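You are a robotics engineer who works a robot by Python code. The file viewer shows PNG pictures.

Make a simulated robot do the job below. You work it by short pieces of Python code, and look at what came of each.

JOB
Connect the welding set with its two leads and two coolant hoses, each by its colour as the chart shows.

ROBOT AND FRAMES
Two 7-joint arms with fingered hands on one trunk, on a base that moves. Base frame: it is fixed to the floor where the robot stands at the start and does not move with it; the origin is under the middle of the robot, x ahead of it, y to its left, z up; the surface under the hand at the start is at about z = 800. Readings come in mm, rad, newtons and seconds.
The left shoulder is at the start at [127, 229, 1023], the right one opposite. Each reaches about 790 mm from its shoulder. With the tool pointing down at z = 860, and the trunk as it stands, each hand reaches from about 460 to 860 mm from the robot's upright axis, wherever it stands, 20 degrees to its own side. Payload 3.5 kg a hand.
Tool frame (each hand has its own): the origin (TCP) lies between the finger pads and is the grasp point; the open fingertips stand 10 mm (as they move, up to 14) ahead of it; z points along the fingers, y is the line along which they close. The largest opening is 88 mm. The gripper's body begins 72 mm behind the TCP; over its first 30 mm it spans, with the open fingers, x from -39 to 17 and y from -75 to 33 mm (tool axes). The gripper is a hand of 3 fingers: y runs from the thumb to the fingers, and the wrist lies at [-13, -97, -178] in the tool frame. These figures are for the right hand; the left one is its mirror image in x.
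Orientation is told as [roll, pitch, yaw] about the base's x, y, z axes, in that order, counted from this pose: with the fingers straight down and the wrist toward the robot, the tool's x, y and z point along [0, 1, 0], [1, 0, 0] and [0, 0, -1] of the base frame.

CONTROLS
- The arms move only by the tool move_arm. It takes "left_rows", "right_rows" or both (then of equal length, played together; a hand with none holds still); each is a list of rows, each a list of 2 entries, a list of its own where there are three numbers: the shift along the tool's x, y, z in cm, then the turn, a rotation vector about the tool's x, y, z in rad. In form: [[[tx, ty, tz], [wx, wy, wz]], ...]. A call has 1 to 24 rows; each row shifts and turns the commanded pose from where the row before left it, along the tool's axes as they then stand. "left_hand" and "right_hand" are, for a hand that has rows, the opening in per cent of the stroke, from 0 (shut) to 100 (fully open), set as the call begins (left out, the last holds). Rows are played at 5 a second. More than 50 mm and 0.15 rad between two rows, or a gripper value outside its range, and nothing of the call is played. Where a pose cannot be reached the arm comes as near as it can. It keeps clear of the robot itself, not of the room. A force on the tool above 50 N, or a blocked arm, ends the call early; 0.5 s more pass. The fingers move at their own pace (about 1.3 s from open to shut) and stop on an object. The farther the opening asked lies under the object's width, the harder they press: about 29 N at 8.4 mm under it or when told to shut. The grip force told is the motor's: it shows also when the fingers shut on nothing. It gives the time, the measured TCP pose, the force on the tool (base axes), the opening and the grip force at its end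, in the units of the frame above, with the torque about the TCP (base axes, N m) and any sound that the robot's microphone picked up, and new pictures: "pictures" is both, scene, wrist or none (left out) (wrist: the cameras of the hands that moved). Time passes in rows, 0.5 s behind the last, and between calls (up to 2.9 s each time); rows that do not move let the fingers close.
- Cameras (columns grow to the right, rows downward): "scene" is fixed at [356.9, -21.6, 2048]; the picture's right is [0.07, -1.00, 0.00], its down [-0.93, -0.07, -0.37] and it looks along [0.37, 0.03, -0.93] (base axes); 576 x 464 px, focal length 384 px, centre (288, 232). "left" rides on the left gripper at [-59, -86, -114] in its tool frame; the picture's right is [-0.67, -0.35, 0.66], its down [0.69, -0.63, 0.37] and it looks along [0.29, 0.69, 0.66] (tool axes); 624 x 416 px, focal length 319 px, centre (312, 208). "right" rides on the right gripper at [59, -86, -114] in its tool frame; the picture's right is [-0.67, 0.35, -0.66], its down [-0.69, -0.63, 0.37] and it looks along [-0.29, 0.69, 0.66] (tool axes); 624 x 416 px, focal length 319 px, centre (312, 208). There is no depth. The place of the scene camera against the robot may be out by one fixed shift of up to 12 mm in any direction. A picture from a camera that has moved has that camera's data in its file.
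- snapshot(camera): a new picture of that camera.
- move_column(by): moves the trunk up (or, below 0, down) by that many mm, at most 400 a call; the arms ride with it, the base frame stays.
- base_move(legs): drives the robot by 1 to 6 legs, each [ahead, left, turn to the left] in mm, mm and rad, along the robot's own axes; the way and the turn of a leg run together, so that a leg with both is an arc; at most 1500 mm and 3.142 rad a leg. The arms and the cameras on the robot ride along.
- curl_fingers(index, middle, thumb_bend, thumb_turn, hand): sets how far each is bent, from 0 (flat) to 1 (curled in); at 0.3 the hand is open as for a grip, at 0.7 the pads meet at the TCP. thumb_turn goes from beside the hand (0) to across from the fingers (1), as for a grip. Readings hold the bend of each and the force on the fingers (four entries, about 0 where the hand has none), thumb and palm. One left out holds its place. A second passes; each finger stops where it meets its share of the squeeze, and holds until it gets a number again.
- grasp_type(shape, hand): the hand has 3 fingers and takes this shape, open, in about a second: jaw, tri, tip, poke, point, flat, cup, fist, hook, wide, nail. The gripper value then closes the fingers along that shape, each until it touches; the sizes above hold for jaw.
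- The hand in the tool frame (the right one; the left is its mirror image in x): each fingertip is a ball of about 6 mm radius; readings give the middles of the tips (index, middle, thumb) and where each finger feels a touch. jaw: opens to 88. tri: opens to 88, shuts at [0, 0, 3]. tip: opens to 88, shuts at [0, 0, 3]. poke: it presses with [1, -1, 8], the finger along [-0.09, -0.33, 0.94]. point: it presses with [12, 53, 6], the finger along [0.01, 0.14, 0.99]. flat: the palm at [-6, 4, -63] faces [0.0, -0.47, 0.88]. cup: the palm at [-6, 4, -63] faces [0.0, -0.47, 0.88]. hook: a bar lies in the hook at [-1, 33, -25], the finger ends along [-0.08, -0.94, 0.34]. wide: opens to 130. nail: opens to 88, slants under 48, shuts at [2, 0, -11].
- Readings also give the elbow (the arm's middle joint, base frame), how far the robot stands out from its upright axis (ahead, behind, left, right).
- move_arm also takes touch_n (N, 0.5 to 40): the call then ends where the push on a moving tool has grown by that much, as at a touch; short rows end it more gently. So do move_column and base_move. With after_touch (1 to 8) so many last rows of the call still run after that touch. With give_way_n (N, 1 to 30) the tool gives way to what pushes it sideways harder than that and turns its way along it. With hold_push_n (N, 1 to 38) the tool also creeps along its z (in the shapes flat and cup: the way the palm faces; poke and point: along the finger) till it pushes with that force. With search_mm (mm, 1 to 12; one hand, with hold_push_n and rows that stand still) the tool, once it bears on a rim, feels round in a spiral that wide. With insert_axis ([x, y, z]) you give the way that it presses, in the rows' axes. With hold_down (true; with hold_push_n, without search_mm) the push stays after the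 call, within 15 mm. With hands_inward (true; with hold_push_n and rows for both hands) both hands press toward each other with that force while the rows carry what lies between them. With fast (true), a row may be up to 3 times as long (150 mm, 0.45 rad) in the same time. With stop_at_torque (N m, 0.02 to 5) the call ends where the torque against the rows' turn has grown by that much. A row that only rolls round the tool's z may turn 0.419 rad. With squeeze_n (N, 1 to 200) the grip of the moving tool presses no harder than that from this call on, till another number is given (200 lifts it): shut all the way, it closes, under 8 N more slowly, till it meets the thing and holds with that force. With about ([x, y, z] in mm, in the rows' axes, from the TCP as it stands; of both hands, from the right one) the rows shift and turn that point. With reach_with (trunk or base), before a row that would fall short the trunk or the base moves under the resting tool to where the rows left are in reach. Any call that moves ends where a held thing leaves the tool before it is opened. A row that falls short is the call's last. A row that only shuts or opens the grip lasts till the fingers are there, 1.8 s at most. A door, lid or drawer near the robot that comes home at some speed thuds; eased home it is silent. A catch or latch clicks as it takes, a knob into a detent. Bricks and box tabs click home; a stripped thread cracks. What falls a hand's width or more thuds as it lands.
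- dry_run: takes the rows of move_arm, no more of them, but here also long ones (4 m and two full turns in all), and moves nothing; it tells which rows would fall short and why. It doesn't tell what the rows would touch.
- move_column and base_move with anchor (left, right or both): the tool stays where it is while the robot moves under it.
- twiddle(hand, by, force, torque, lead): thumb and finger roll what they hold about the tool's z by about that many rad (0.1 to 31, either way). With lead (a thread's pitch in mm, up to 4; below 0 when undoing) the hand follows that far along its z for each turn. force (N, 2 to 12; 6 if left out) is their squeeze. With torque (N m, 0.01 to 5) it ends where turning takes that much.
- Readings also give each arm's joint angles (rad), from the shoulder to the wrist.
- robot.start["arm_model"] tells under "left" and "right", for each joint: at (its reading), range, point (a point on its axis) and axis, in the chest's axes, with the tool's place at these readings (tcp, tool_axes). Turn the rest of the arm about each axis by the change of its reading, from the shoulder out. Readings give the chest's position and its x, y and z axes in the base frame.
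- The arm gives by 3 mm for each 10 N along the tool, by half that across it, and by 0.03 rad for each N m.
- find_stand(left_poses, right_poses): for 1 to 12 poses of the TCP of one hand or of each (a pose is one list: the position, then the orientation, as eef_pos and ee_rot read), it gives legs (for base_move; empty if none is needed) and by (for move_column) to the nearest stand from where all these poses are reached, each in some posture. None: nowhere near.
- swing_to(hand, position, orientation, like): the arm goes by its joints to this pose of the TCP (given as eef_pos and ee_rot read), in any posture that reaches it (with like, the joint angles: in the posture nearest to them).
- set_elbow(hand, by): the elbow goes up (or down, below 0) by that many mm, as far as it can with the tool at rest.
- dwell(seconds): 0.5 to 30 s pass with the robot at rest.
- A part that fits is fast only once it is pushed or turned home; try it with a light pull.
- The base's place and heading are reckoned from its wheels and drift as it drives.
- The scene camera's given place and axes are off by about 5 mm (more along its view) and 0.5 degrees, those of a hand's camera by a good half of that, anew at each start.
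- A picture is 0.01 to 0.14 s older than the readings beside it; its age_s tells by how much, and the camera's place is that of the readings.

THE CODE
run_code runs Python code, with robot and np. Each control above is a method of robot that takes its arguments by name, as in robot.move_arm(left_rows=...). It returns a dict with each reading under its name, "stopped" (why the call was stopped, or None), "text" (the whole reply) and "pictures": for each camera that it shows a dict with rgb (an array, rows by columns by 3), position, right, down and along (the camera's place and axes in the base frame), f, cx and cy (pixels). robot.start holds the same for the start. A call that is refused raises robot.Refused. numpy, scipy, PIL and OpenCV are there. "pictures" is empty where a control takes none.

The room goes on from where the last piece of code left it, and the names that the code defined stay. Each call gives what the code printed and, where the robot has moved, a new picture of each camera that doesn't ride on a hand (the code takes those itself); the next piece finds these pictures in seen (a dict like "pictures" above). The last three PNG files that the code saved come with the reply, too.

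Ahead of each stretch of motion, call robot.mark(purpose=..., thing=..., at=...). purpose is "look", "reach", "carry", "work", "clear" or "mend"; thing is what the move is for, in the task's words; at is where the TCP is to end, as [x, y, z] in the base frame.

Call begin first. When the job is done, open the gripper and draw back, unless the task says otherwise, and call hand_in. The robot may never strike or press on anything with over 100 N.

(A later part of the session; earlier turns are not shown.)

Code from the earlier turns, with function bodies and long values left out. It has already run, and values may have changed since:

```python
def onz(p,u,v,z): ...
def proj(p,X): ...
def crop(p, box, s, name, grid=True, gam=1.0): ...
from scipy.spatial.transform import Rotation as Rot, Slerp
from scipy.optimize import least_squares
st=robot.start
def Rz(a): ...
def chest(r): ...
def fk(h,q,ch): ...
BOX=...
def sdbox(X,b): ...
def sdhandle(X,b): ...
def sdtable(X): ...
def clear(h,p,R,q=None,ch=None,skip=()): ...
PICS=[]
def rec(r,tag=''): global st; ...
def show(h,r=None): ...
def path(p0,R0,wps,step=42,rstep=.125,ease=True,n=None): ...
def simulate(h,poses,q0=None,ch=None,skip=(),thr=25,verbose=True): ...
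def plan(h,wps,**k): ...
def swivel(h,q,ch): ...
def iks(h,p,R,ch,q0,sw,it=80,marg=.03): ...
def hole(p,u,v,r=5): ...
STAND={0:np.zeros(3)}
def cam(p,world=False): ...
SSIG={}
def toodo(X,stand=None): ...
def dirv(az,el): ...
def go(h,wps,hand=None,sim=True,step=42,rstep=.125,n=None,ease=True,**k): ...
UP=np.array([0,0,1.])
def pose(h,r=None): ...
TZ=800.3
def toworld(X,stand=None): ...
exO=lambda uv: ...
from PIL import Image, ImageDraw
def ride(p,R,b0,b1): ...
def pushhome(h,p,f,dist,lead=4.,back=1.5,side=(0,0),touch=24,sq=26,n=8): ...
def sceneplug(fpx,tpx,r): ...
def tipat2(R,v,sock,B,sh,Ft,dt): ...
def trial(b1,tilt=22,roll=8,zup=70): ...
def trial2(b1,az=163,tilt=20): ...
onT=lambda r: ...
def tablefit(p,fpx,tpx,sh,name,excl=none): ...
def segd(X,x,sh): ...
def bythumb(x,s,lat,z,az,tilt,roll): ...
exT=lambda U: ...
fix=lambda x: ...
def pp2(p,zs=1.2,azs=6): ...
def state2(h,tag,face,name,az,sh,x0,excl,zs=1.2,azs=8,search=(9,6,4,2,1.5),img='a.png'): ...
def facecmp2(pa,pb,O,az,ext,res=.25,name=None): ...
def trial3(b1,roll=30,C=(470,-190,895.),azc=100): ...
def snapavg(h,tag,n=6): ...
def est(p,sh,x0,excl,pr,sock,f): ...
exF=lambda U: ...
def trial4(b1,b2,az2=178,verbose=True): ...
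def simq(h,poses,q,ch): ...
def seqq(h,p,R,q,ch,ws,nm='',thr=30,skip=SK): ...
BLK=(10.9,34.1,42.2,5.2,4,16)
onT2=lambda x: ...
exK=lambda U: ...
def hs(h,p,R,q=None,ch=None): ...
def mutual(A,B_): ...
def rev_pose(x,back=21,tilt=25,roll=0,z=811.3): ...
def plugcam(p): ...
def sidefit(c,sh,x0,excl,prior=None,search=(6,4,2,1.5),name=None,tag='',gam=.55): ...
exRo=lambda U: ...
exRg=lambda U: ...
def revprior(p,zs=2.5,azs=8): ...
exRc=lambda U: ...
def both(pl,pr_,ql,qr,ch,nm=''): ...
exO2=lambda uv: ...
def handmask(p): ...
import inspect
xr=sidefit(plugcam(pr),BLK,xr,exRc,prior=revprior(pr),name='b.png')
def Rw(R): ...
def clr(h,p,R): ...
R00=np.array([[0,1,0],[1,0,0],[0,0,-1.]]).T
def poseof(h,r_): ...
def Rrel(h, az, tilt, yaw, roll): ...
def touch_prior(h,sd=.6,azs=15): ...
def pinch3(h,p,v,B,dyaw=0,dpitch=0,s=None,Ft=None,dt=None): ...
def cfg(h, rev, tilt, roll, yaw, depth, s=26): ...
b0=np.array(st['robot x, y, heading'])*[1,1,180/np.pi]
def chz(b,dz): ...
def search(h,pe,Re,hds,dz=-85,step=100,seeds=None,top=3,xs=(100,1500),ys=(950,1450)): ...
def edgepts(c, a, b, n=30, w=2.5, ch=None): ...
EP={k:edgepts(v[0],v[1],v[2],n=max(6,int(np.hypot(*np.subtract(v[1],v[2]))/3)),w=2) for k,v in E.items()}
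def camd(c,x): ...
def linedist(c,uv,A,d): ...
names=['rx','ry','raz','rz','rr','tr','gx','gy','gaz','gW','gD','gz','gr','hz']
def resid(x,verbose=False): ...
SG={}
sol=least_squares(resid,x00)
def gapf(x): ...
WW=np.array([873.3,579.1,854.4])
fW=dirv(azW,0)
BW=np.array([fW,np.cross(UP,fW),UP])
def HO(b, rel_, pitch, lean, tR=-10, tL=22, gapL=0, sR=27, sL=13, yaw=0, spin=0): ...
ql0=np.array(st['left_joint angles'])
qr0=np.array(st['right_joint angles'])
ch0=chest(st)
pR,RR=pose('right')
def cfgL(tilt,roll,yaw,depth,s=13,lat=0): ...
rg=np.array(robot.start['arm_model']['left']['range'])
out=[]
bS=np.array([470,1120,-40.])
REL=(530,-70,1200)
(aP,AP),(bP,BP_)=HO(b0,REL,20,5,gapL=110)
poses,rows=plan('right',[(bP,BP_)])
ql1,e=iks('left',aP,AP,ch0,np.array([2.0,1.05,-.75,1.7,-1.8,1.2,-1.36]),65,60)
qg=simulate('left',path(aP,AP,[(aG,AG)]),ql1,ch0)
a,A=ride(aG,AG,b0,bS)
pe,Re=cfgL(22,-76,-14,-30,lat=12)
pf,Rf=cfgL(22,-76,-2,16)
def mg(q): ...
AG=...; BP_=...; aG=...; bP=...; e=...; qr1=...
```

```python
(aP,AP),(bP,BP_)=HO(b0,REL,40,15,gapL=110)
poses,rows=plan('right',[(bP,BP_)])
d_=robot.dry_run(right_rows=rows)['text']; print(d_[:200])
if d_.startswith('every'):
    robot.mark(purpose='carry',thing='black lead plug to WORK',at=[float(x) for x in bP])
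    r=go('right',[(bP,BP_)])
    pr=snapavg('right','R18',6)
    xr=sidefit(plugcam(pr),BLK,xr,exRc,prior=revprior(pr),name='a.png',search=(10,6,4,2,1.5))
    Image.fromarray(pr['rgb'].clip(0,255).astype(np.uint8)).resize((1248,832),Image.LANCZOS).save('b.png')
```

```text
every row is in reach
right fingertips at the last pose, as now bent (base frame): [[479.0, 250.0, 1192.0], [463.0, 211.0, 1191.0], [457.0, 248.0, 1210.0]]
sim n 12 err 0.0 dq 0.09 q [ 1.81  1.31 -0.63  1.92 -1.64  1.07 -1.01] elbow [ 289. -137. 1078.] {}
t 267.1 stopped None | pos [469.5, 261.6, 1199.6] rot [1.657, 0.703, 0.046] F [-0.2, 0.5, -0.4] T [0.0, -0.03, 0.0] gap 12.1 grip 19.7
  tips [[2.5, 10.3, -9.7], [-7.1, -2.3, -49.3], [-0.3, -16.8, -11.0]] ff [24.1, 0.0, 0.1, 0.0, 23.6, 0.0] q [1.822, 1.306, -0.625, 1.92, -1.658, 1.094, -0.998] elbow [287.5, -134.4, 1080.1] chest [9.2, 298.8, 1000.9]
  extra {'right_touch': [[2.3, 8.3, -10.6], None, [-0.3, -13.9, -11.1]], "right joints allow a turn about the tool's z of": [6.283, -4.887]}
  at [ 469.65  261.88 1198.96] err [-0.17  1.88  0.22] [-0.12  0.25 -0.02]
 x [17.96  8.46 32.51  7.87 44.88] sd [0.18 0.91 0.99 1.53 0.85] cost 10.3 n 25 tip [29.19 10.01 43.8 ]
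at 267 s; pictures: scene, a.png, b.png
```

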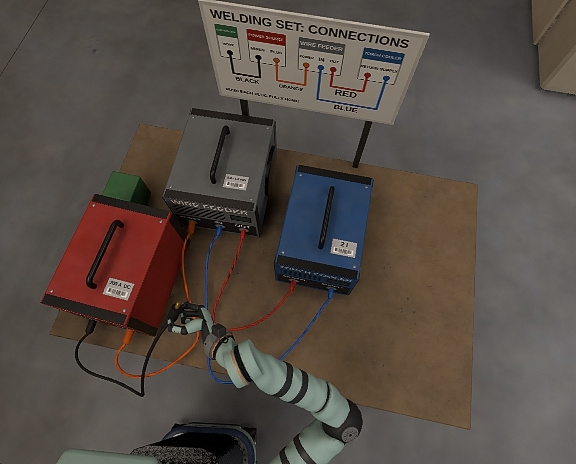

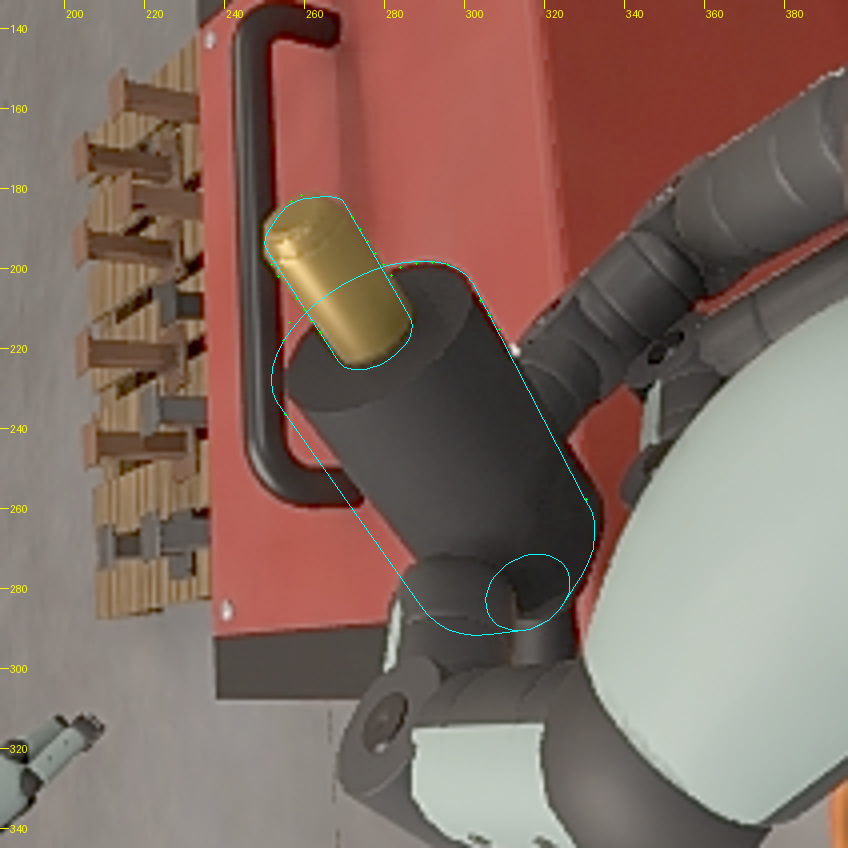

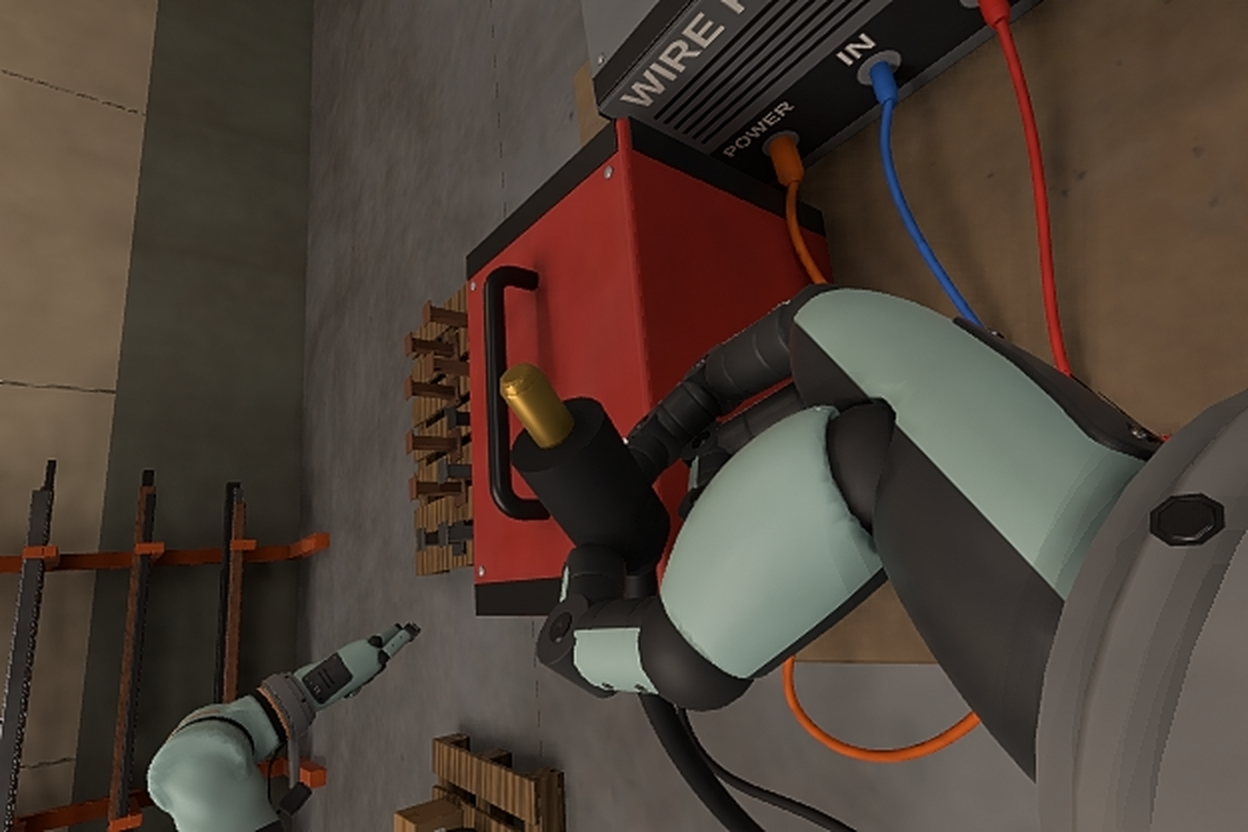

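```python
c=cam(pr,True)
for nm,uv in [('pallet beams',(234,150)),('pallet beams',(234,285)),('pallet2',(281,387)),('pallet2',(283,415)),('pallet2',(232,368)),('rack',(164,270)),('wall',(152,200)),('floor seen',(260,340)),('floor seen',(330,400))]:
    print(nm,onz(c,*uv,0).round())
x0=np.array([19.,2,27,1,37]); xr=sidefit(plugcam(pr),BLK,x0,exRc,prior=revprior(pr),name='a.png',search=(3,2,1.5))
```

```text
pallet beams [2197. 2471.    0.]
pallet beams [ 967. 2742.    0.]
pallet2 [ 161. 2202.    0.]
pallet2 [  -3. 2223.    0.]
pallet2 [ 310. 2925.    0.]
rack [1658. 4838.    0.]
wall [3034. 5465.    0.]
floor seen [ 478. 2405.    0.]
floor seen [  92. 1716.    0.]
 x [18.39  2.2  26.32  1.03 38.91] sd [0.2  0.8  0.9  1.4  1.01] cost 7.3 n 34 tip [30.84  2.42 36.37]
at 267 s; pictures: a.png
```

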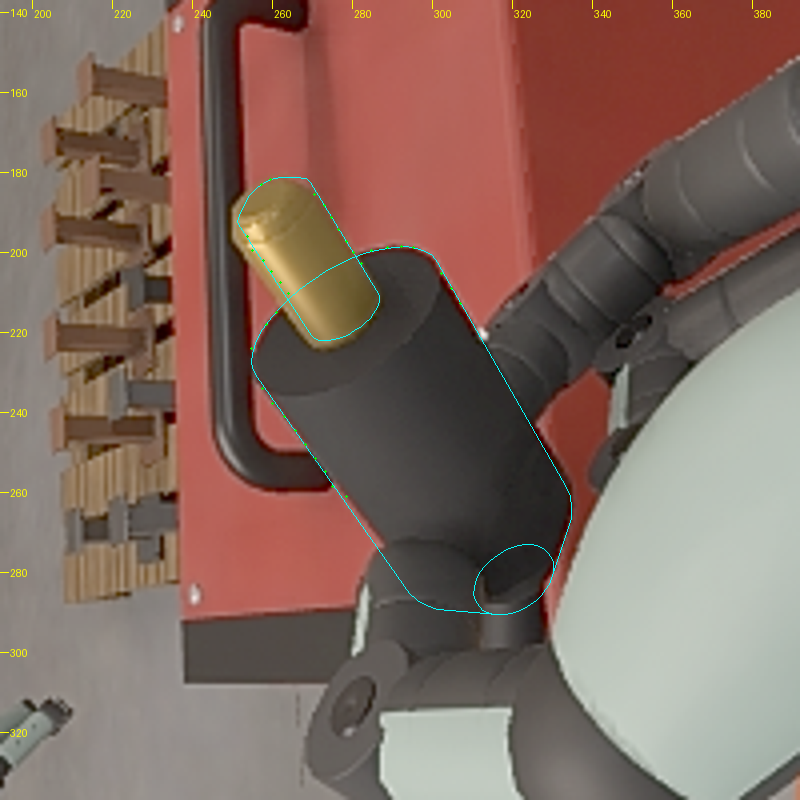

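```python
def eerot(R): return [float(a) for a in Rot.from_matrix(R@R00.T).as_euler('xyz')]
(aP,AP),_=HO(b0,REL,40,18,gapL=110)
ql1,e=iks('left',aP,AP,ch0,np.array([2.2,1.0,-1.0,1.8,-1.9,.9,-.55]),85,60); print(aP,ql1,e,fk('left',ql1,ch0)[2][3].round())
qr1=np.array(st['right_joint angles']); pR,RR=pose('right'); ok=True
for t_ in np.linspace(0,1,11):
    q=ql0+(ql1-ql0)*t_; o=fk('left',q,ch0); a_,b_=min(clear('left',o[0],o[1],q,ch0).values()),mutual(hs('left',o[0],o[1],q,ch0),hs('right',pR,RR,qr1,ch0)); print(round(t_,1),o[0].round(),a_,b_); ok&=a_[0]>50 and b_[0]>50
if ok:
    robot.mark(purpose='reach',thing='black lead plug in the right hand',at=[float(x) for x in aP])
    r=rec(robot.swing_to(hand='left',position=[float(x) for x in aP],orientation=eerot(AP),like=[float(x) for x in ql1]),''); show('left')
    pp=snapavg('left','L106',4)
    Image.fromarray(pp['rgb'].clip(0,255).astype(np.uint8)).resize((1248,832),Image.LANCZOS).save('b.png')
```

```text
[ 469.23  345.54 1202.93] [ 2.31  1.37 -1.29  1.89 -1.36  0.74 -0.95] 1.9212819262488444e-07 [ 222.  745. 1153.]
0.0 [ 488.  920. 1008.] (214, 'red') (348, 'upper', 'upper')
0.1 [ 530.  932. 1042.] (213, 'red') (348, 'upper', 'upper')
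0.2 [ 574.  926. 1098.] (209, 'red') (348, 'upper', 'upper')
0.3 [ 612.  892. 1171.] (187, 'red') (348, 'upper', 'upper')
0.4 [ 636.  825. 1245.] (171, 'red') (348, 'upper', 'upper')
0.5 [ 638.  729. 1306.] (162, 'red') (348, 'upper', 'upper')
0.6 [ 616.  618. 1340.] (163, 'red') (348, 'upper', 'upper')
0.7 [ 576.  512. 1338.] (166, 'red') (269, 'fing', 'fing')
0.8 [ 531.  426. 1305.] (148, 'red') (188, 'fing', 'fing')
0.9 [ 492.  370. 1254.] (137, 'red') (125, 'fing', 'fing')
1.0 [ 469.  346. 1203.] (127, 'red') (93, 'thumb', 'thumb')
t 271.6 stopped None | pos [467.5, 345.3, 1203.0] rot [-1.641, 0.698, 0.048] F [-0.2, 0.6, -0.8] T [-0.04, 0.02, -0.01] gap 40.7 grip 0.1
  tips [[-0.7, 26.0, -11.3], [7.5, -3.1, -38.9], [-1.3, -27.0, -11.1]] ff [0.0, 0.0, 0.1, 0.0, 0.0, 0.0] q [2.267, 1.374, -1.223, 1.904, -1.396, 0.77, -0.944] elbow [223.1, 744.3, 1148.8] chest [8.5, 297.8, 1003.9]
  extra {'right_touch': [[1.8, 7.8, -9.9], None, [0.8, -14.2, -11.6]]}
at 272 s; pictures: scene, b.png
```

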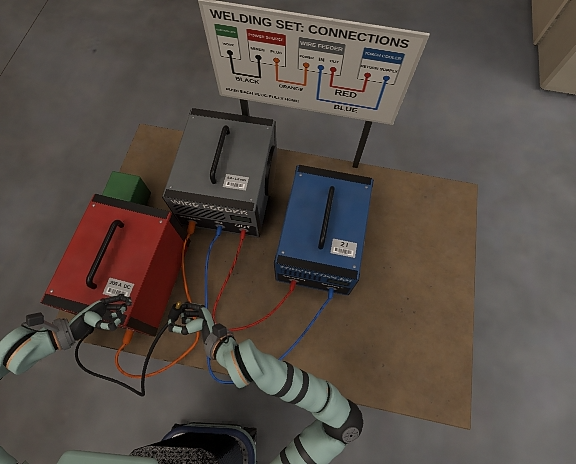

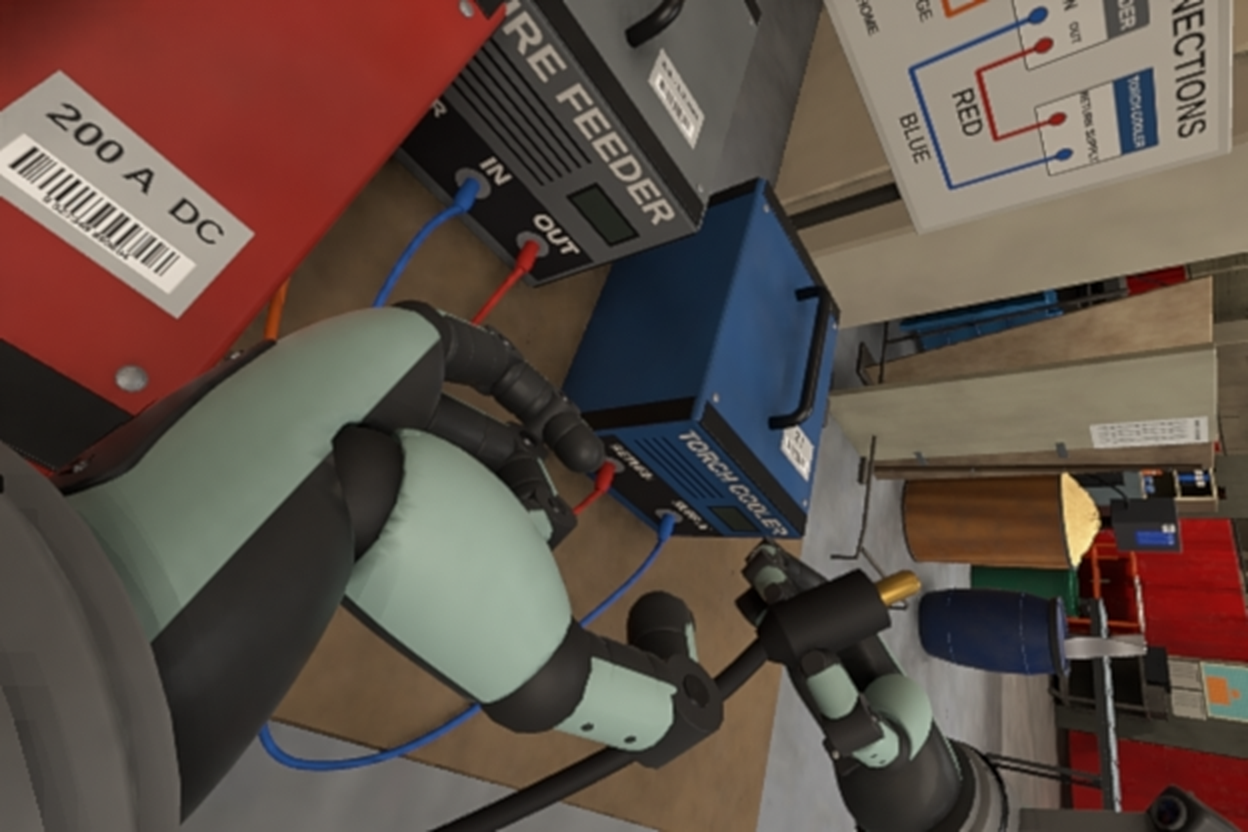

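```python
def leg(b0,b1):
    th=np.radians(b1[2]-b0[2]); D=np.array([b1[0]-b0[0],b1[1]-b0[1],0]); v=Rz(-b0[2]-np.degrees(th)/2)@D/np.sinc(th/2/np.pi); return [float(v[0]),float(v[1]),float(th)]
def along(b0,lg,t):
    th=lg[2]*t; D=Rz(b0[2]+np.degrees(th)/2)@np.array([lg[0],lg[1],0])*t*np.sinc(th/2/np.pi); return np.array([b0[0]+D[0],b0[1]+D[1],b0[2]+np.degrees(th)])
b0=np.array(st['robot x, y, heading'])*[1,1,180/np.pi]
bSo=np.r_[toodo(np.array([470,1120,0.]))[:2],-38.8]; print(bSo)
b1=np.array([-50,900,-12.]); L1=leg(b0,b1); L2=leg(b1,bSo); print(L1,L2)
pR,RR=pose('right')
for bb,lg in [(b0,L1),(b1,L2)]:
    for t_ in (.25,.5,.75,1):
        b=along(bb,lg,t_); cn=np.array([toworld(Rz(b[2])@[sx*245,sy*190,0]+[b[0],b[1],800]) for sx in(-1,0,1) for sy in(-1,0,1)])
        print(b.round(),'hand',toworld(ride(pR,RR,b0,b)[0]).round(),'base-table',sdtable(cn).min().round())
robot.mark(purpose='carry',thing='black lead plug to WORK',at=[float(x) for x in ride(pR,RR,b0,bSo)[0]])
r=rec(robot.base_move(legs=[L1]),''); show('right'); print(st['robot x, y, heading'])
CUR=10; STAND[10]=STAND[9].copy(); SSIG[10]=[8,8,12]
pr=snapavg('right','R19',4); pp=snapavg('left','L107',4)
Image.fromarray(pr['rgb'].clip(0,255).astype(np.uint8)).resize((1248,832),Image.LANCZOS).save('a.png')
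Image.fromarray(pp['rgb'].clip(0,255).astype(np.uint8)).resize((1248,832),Image.LANCZOS).save('b.png')
```

```text
[ 444.45 1131.05  -38.8 ]
[-33.67354482413705, 606.5353325841074, -0.25743951023931955] [350.7423726554971, 424.66123028423476, -0.46774823953448025]
[-76. 446.  -1.] hand [ 467.  365. 1198.] base-table 233.0
[-77. 598.  -5.] hand [ 462.  483. 1198.] base-table 255.0
[-68. 749.  -8.] hand [ 466.  601. 1198.] base-table 259.0
[-50. 900. -12.] hand [ 477.  718. 1198.] base-table 266.0
[ 63. 979. -19.] hand [ 566.  738. 1198.] base-table 200.0
[ 184. 1045.  -25.] hand [ 658.  746. 1198.] base-table 114.0
[ 312. 1095.  -32.] hand [ 749.  744. 1198.] base-table 57.0
[ 444. 1131.  -39.] hand [ 840.  731. 1198.] base-table 85.0
t 275.1 stopped None | pos [459.2, 732.2, 1198.3] rot [1.659, 0.7, -0.191] F [1.3, 0.1, -1.8] T [-0.03, -0.06, 0.0] gap 11.6 grip 20.1
  tips [[3.1, 11.8, -9.5], [-7.1, -2.3, -49.3], [2.7, -17.4, -10.8]] ff [21.1, 0.1, 0.1, 0.0, 20.9, 0.0] q [1.812, 1.304, -0.627, 1.922, -1.658, 1.087, -1.0] elbow [187.7, 388.0, 1079.3] chest [19.9, 877.5, 1004.1]
  extra {'right_touch': [[2.8, 8.2, -8.9], None, [2.9, -14.3, -10.9]]}
[-51.9, 892.5, -0.188]
at 276 s; pictures: scene, a.png, b.png
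```

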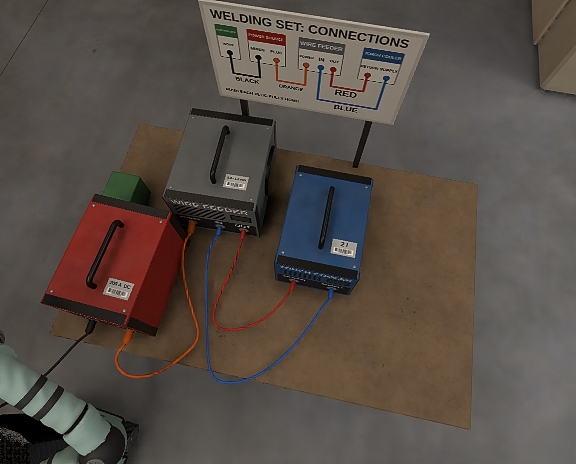

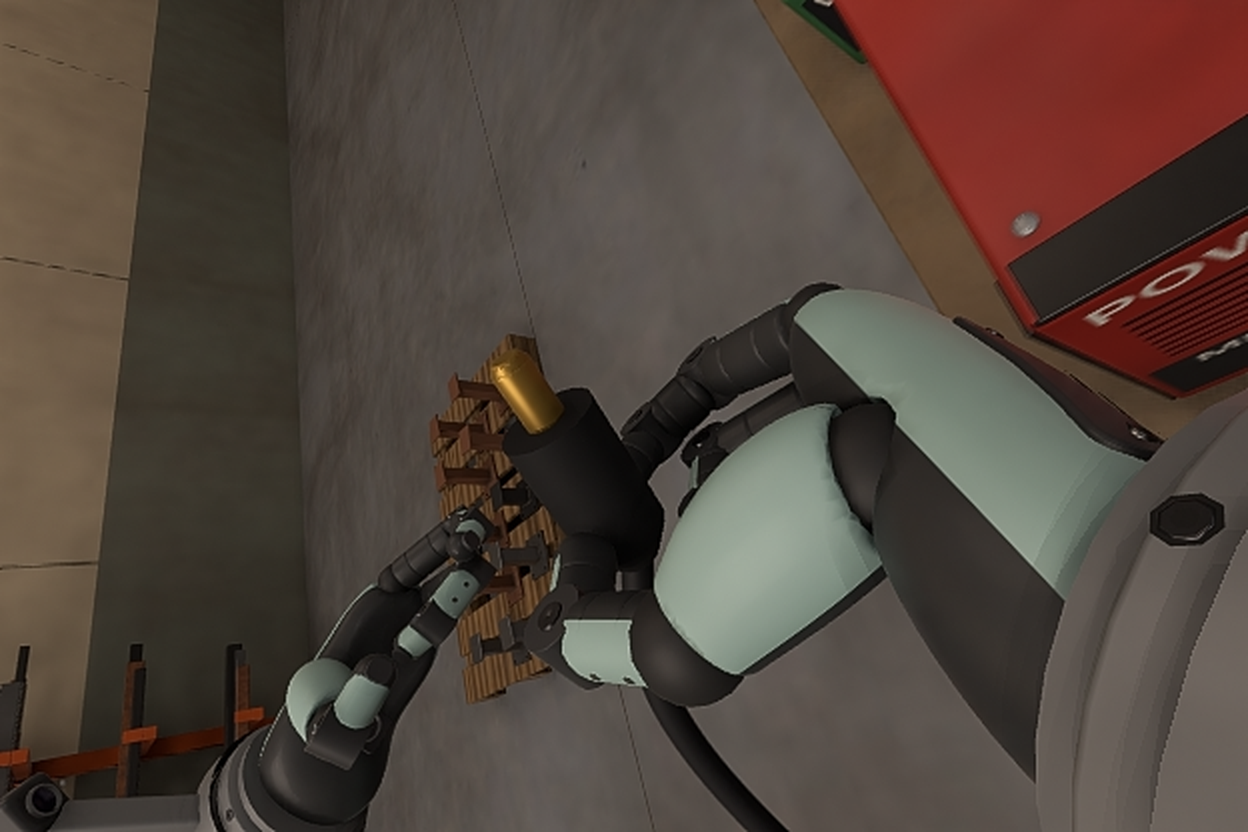

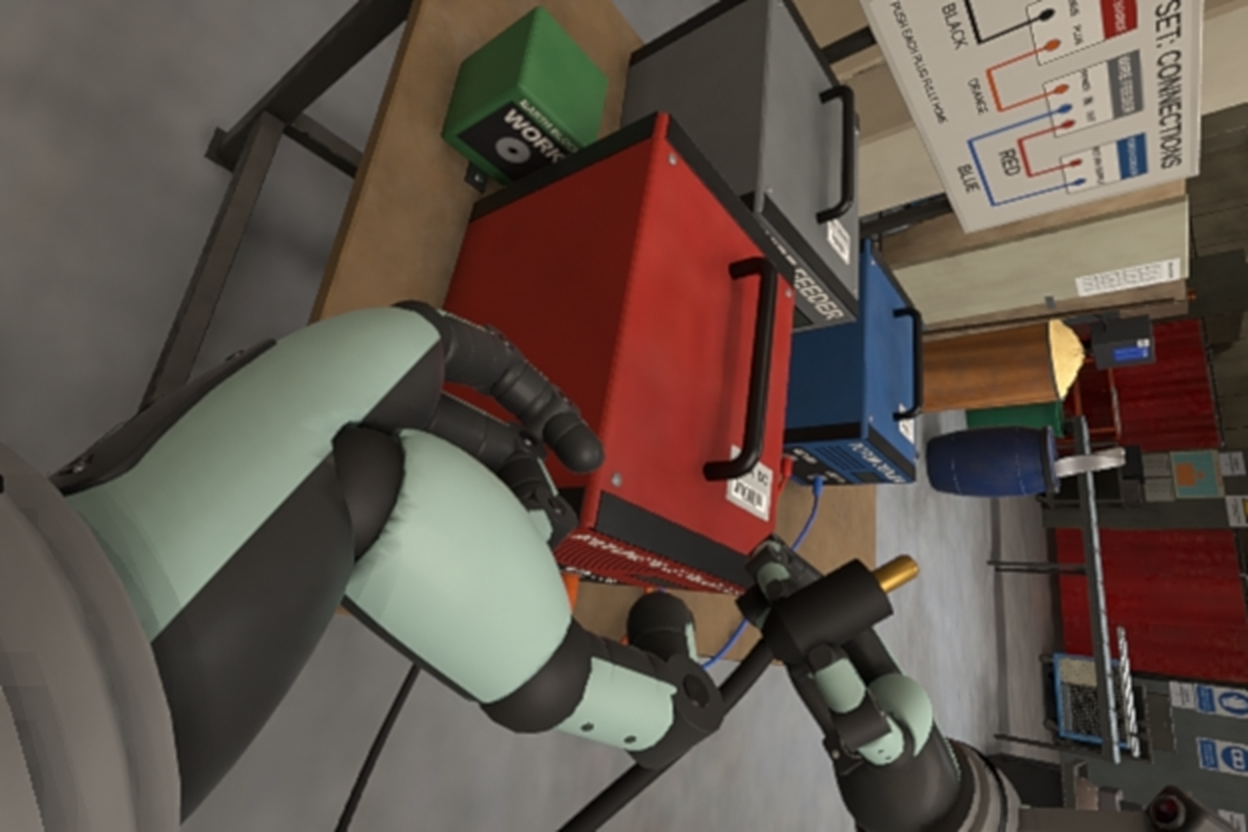

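```python
b1=np.array(st['robot x, y, heading'])*[1,1,180/np.pi]
b2=np.array([140,1100,-24.]); L2=leg(b1,b2); L3=leg(b2,bSo); print(L2,L3)
r=rec(robot.base_move(legs=[L2,L3]),''); show('right'); print(st['robot x, y, heading'])
CUR=11; STAND[11]=STAND[10].copy(); SSIG[11]=[10,10,15]
pr=snapavg('right','R20',6); pp=snapavg('left','L108',6)
Image.fromarray(pr['rgb'].clip(0,255).astype(np.uint8)).resize((1248,832),Image.LANCZOS).save('a.png')
Image.fromarray(pp['rgb'].clip(0,255).astype(np.uint8)).resize((1248,832),Image.LANCZOS).save('b.png')
```

```text
[121.4004881180321, 255.9288415308735, -0.2308790204786391] [244.370199573169, 185.63825706445994, -0.25830872929516074]
t 279.6 stopped None | pos [825.3, 756.7, 1197.2] rot [1.656, 0.702, -0.672] F [-1.0, -0.3, -0.6] T [-0.01, 0.01, 0.03] gap 11.5 grip 19.7
  tips [[2.3, 11.0, -9.8], [-7.1, -2.3, -49.3], [1.1, -17.4, -11.1]] ff [23.0, 0.1, 0.0, 0.0, 22.8, 0.0] q [1.812, 1.304, -0.627, 1.92, -1.656, 1.089, -1.004] elbow [425.5, 579.8, 1079.1] chest [500.8, 1090.4, 1002.7]
  extra {'right_touch': [[2.2, 8.0, -9.2], None, [1.1, -13.1, -11.2]]}
[438.6, 1138.5, -0.67]
at 280 s; pictures: scene, a.png, b.png
```

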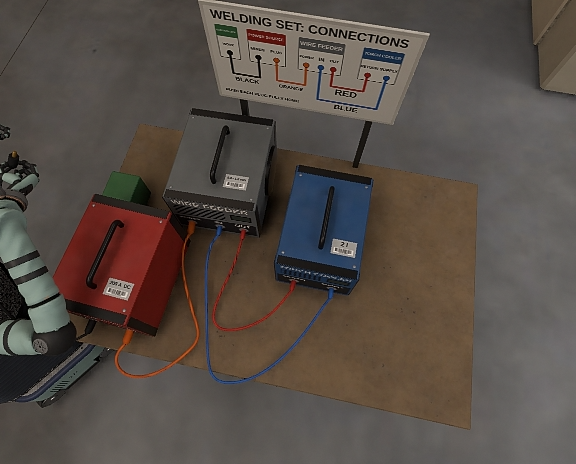

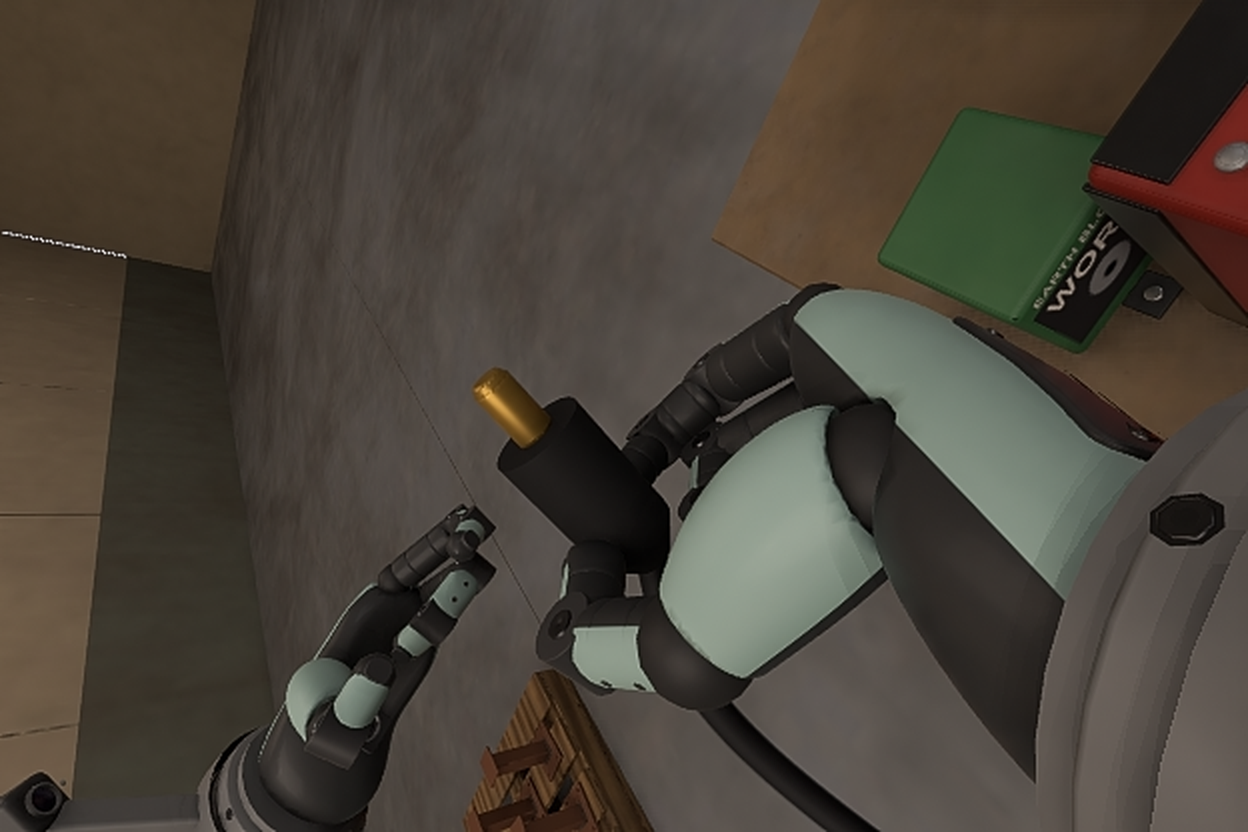

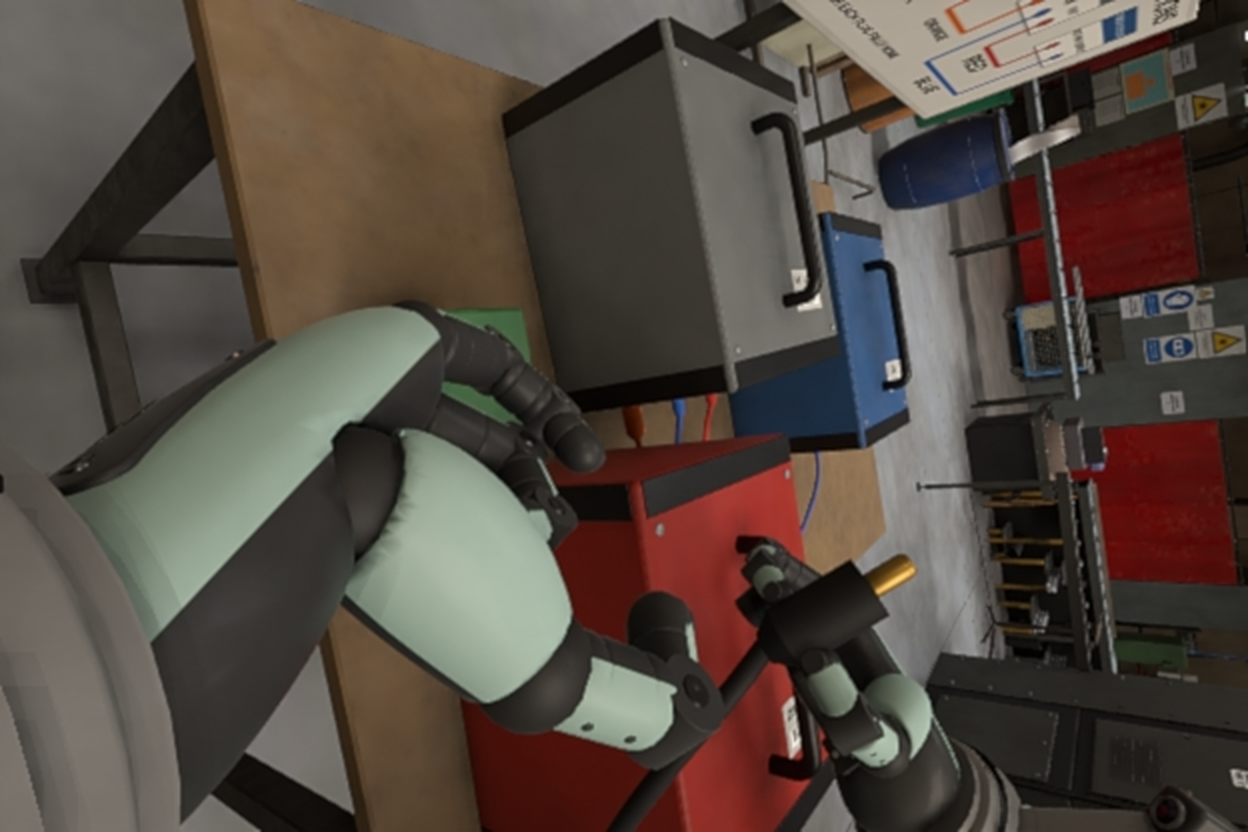

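```python
crop(pr,(425,40,624,190),6,'a.png',gam=.7)
def clrq(h):
    p_,R_=pose(h); q=np.array(st[h+'_joint angles']); n,X,r_=hs(h,p_,R_,q,chest(st)); X=np.array([toworld(a) for a in X]); out={}
    for k in list(BOX)+['table']:
        d=(sdtable(X) if k=='table' else np.minimum(sdbox(X,BOX[k]),sdhandle(X,BOX[k]) if k!='green' else 1e9))-r_
        for i,nm in enumerate(n):
            if d[i]<out.get(nm,(1e9,))[0]: out[nm]=(round(float(d[i])),k)
    return out
print(clrq('right'))
c=cam(pr,True); print(c['position'])
print('hole pred',proj(c,WW),'green BL top',proj(c,WW+fW*98.6+BW[1]*49.4+UP*65),'FL top',proj(c,WW+BW[1]*49.4+UP*65),'red BL top',proj(c,np.array([831.5,582.9,1036])))
print(r['text'][:200])
```

```text
{'fing': (157, 'red'), 'thumb': (193, 'red'), 'palm': (152, 'red'), 'flange': (162, 'red'), 'cam': (226, 'red'), 'wrist': (157, 'red'), 'upper': (25, 'red'), 'fore': (22, 'red')}
[ 721.07  678.99 1289.94]
hole pred [570.72 104.95] green BL top [447.28 102.4 ] FL top [520.99 131.91] red BL top [565.98  42.42]
t: 279.6
left_eef_pos: [880.1, 821.4, 1201.8]
left_ee_rot: [-1.641, 0.698, -0.674]
left_wrist_force: [0.0, -0.5, -0.4]
left_wrist_torque: [0.02, -0.02, 0.01]
left_finger_gap: 40.7
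left_gripper_force:
at 280 s; pictures: a.png
```

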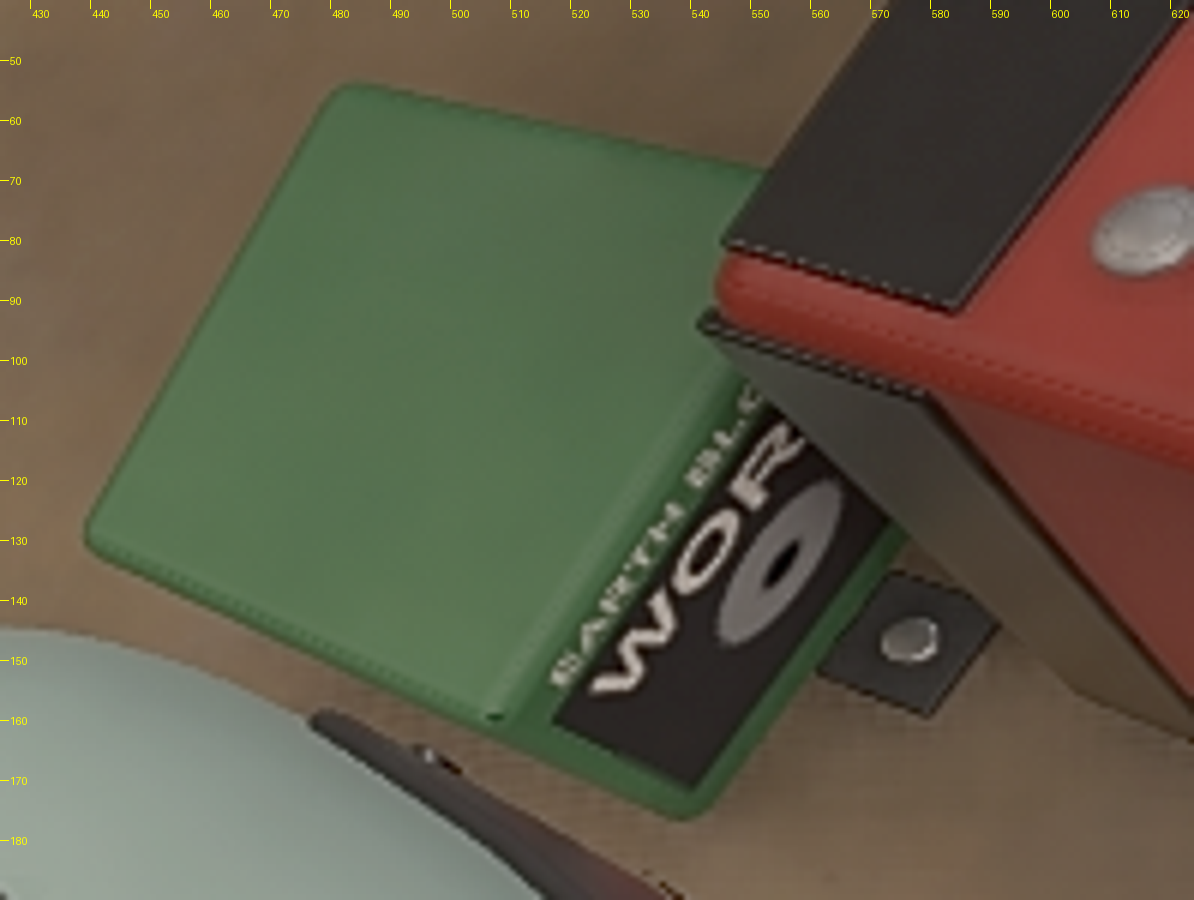

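```python
P={p_['tag']:p_ for p_ in PICS}
c20=cam(pr,True); c107=cam(P['L107'],True); c108=cam(pp,True)
crop(P['L107'],(210,0,350,130),7,'a.png',gam=.7)
crop(pp,(200,140,420,300),5,'b.png',gam=.7)
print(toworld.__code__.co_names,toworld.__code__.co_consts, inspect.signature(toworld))
print(onz(c20,*hole(pr,555.3,134,r=3),854.4), onz(c20,546,81,1037))
```

```text
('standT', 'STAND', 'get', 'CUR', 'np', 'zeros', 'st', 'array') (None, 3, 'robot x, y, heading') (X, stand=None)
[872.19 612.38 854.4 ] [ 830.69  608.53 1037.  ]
at 280 s; pictures: a.png, b.png
```

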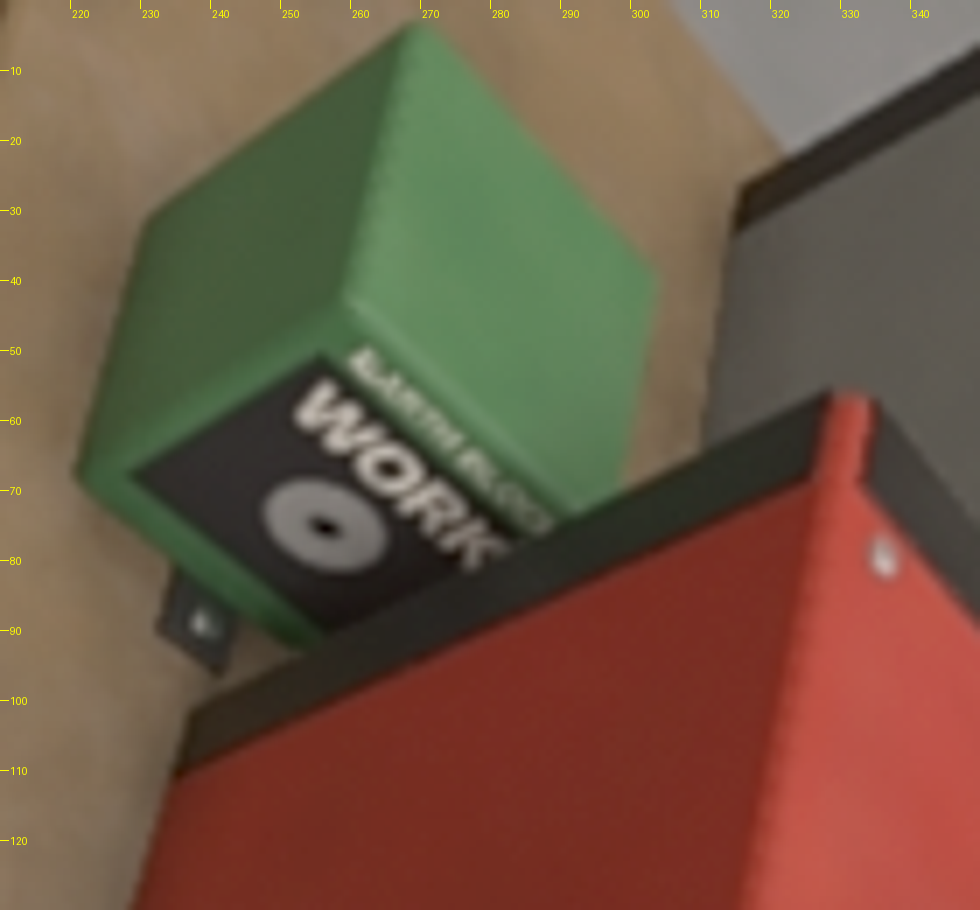

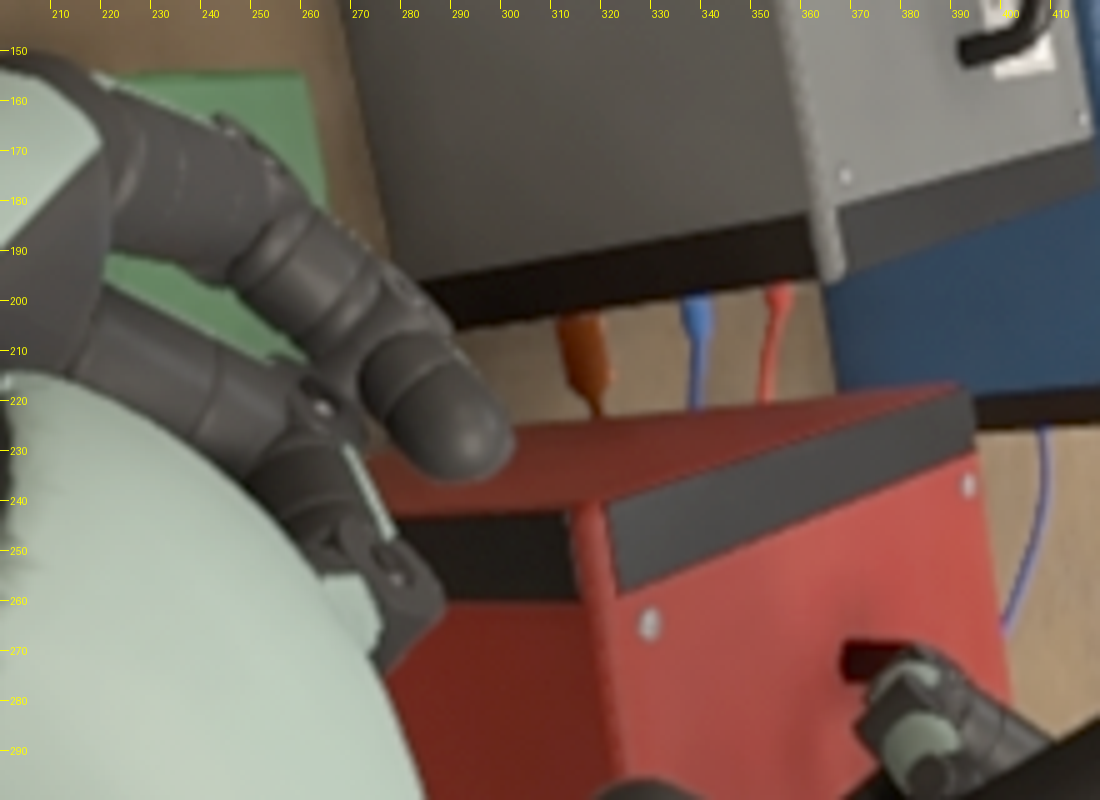

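```python
o20=cam(pr); o108=cam(pp); o107=cam(P['L107']); cw=cam(P['L105'],True)
E2={'r_gBt':(o20,(476,61),(442,123)),'r_gRt':(o20,(490,54.3),(548,67.3)),'r_gLb':(o20,(510,166),(532,174.5)),'r_gFb':(o20,(546,170),(559,153)),'r_redBv':(o20,(580,133),(602,153.5)),'r_redBv2':(o20,(546,99.5),(551,104)),'r_redB':(o20,(548,76),(585,22)),
 'm_gBt':(o107,(273,4),(302,37)),'m_gRt':(o107,(303.5,44),(299,66)),'m_gBLv':(o107,(265,5),(234,28.5)),'m_gLb':(o107,(229.3,36),(221.5,63)),'m_gFb':(o107,(223.5,71.5),(233,79)),'m_redBv':(o107,(240,99.5),(250,94.3)),'m_redBv2':(o107,(272,82.5),(325,57.3)),'m_redLb':(o107,(234,113),(224,146)),
 'n_gBt':(o108,(232,154.5),(257,154.3)),'n_gRt':(o108,(261.7,158),(264.7,177)),'n_redBv':(o108,(287,243.3),(310,242.3)),'n_redBRv':(o108,(326,223),(385,217)),'n_redRt':(o108,(396,234),(400,262))}
for k,v in E2.items(): EP[k]=edgepts(v[0],v[1],v[2],n=max(4,int(np.hypot(*np.subtract(v[1],v[2]))/3)),w=2)
h20=hole(pr,555.3,134,r=3); h107=hole(P['L107'],256.3,75,r=2)
bo=np.r_[st['robot x, y, heading'][:2],0]
def camT(c,T,e,o=bo):
    Q=Rz(np.degrees(T[2]/1000)); c=dict(c,position=Q@(c['position']-o)+o+[T[0],T[1],0],right=Q@c['right'],down=Q@c['down'],along=Q@c['along']); return camd(c,e)
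def resid2(x,verbose=False):
    r0=resid(x[:26],verbose)
    rx,ry,raz,rz,rr,tr,gx,gy,gaz,gW,gD,gz,gr,hz=x[:14]; A=camT(o20,x[26:29],x[29:35]); N=camT(o108,x[26:29],x[35:41]); M=camd(o107,x[41:47]); rW=x[47]
    f=dirv(raz,0); l=np.cross(UP,f); C=np.array([rx,ry,0]); g=dirv(gaz,0); m=np.cross(UP,g); G=np.array([gx,gy,0]); o={}
    def sil(k,c,A,d,r): 
        s=linedist(c,EP[k],A,d); s0=SG.setdefault(k,np.sign(s.mean())); o[k]=s*s0-r
    for k,c in [('r',A),('m',M),('n',N)]:
        sil(k+'_gBt',c,G+g*(gD-gr)+UP*(gz-gr),m,gr); sil(k+'_gRt',c,G-m*(gW/2-gr)+UP*(gz-gr),g,gr); sil(k+'_redBv',c,C+f*tr+l*tr,UP,0)
        if k!='n':
            sil(k+'_redBv2',c,C+f*tr+l*tr,UP,0); sil(k+'_gLb',c,G+m*(gW/2-gr)+UP*(TZ+gr),g,gr); sil(k+'_gFb',c,G+g*gr+UP*(TZ+gr),m,gr)
    sil('r_redB',A,C+f*tr+UP*(rz+tr),l,0); sil('m_gBLv',M,G+g*(gD-gr)+m*(gW/2-gr),UP,gr); sil('m_redLb',M,C-l*rr+UP*(TZ+rr),f,rr)
    o['h20']=(proj(A,G+UP*hz)-h20)*1.3; o['h107']=(proj(M,G+UP*hz)-h107)*1.8
    if verbose: print({k:(round(float(v.mean()),1),round(float(v.std()),1)) for k,v in o.items()})
    return np.r_[r0,np.concatenate([v/.45/np.sqrt(max(1,len(v)/4)) for k,v in o.items()]),x[26:29]/[60,60,80],x[29:35]/[1,1,1,4,4,4],x[35:41]/[1,1,1,4,4,4],x[41:47]/[60,60,1,4,4,80],(rW-240)/3]
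# start values: rough shifts from the holes
T0=np.array([0,0,-35.]); a_=onz(camT(o20,T0,np.zeros(6)),*h20,854.4); T0[:2]=(WW-a_)[:2]
e0=np.array([0,0,0,0,0,-30.]); a_=onz(camd(o107,e0),*h107,854.4); e0[:2]=(WW-a_)[:2]
x1=np.r_[sol.x,T0,np.zeros(12),e0,240]
for k in list(SG):
    if k[0] in 'rmn': SG.pop(k)
# signs of the tangents: the solid lies on the side of the body's centre
def setsign(x):
    A=camT(o20,x[26:29],x[29:35]); N=camT(o108,x[26:29],x[35:41]); M=camd(o107,x[41:47]); g=fW; m=BW[1]; Gc=WW+fW*49
    for k in EP:
        if k[0] in 'rmn' and '_g' in k:
            d={'gBt':m,'gRt':g,'gLb':g,'gFb':m,'gBLv':UP}[k[2:]]; SG[k]=np.sign(linedist({'r':A,'m':M,'n':N}[k[0]],EP[k],Gc,d).mean())
    SG['m_redLb']=np.sign(linedist(M,EP['m_redLb'],np.array([650,500,900.]),dirv(-9.9,0)).mean())
setsign(x1)
sol2=least_squares(resid2,x1,loss='soft_l1'); x=sol2.x; resid2(x,True); cov=np.linalg.inv(sol2.jac.T@sol2.jac)
print({n:(round(float(a),1),round(float(b),1)) for n,a,b in zip(names,x,np.sqrt(np.diag(cov)))},'\nT',x[26:29],x[29:41],x[41:47])
J=np.array([(gapf(x+e*1e-4)-gapf(x))/1e-4 for e in np.eye(len(x))]).T
print('corner rel socket (in,left)',gapf(x),np.sqrt(np.diag(J@cov@J.T)))
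```

```text
{'s_redL': (np.float64(0.0), np.float64(0.4)), 'l_redLb': (np.float64(-0.1), np.float64(0.1)), 's_redB': (np.float64(0.2), np.float64(0.6)), 'l_redBv': (np.float64(0.3), np.float64(0.8)), 's_gL': (np.float64(-0.1), np.float64(0.2)), 's_gB': (np.float64(0.4), np.float64(0.5)), 's_gBRv': (np.float64(-0.1), np.float64(0.2)), 'l_gBt': (np.float64(-0.1), np.float64(0.1)), 'l_gBLv': (np.float64(-0.0), np.float64(0.1)), 'l_gRt': (np.float64(0.2), np.float64(0.5)), 'l_gFb': (np.float64(0.1), np.float64(0.0)), 'l_gLb': (np.float64(0.1), np.float64(0.1)), 'hole': (np.float64(0.2), np.float64(0.0))}
{'r_gBt': (0.0, 0.1), 'r_gRt': (-0.1, 0.2), 'r_redBv': (-0.0, 0.2), 'r_redBv2': (0.0, 0.0), 'r_gLb': (0.0, 0.2), 'r_gFb': (-0.1, 0.1), 'm_gBt': (0.0, 0.2), 'm_gRt': (-0.1, 0.2), 'm_redBv': (0.3, 0.1), 'm_redBv2': (-0.4, 1.4), 'm_gLb': (0.1, 0.1), 'm_gFb': (-0.2, 0.1), 'n_gBt': (-0.1, 0.6), 'n_gRt': (-0.0, 0.2), 'n_redBv': (-0.0, 0.1), 'r_redB': (0.1, 0.0), 'm_gBLv': (-0.0, 0.1), 'm_redLb': (0.0, 0.1), 'h20': (-0.5, 0.6), 'h107': (-0.1, 0.0)}
{'rx': (831.5, 1.2), 'ry': (582.4, 1.2), 'raz': (-10.0, 0.2), 'rz': (1036.3, 1.0), 'rr': (5.2, 1.3), 'tr': (0.9, 0.5), 'gx': (872.8, 1.1), 'gy': (579.3, 1.1), 'gaz': (-7.9, 0.3), 'gW': (99.2, 0.4), 'gD': (99.1, 0.6), 'gz': (919.6, 0.7), 'gr': (5.5, 0.9), 'hz': (854.8, 0.5)} 
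T [ 20.61 -24.42 -42.73] [-0.43 -0.18  0.02  0.87 -1.1  -2.69  0.44  0.17  0.13 -0.09 -6.13  4.87] [ 26.96 -19.79  -0.13   0.09   1.35 -36.78]
corner rel socket (in,left) [-41.27  -2.55] [0.91 0.57]
at 280 s; pictures: none, as the robot has not moved
```

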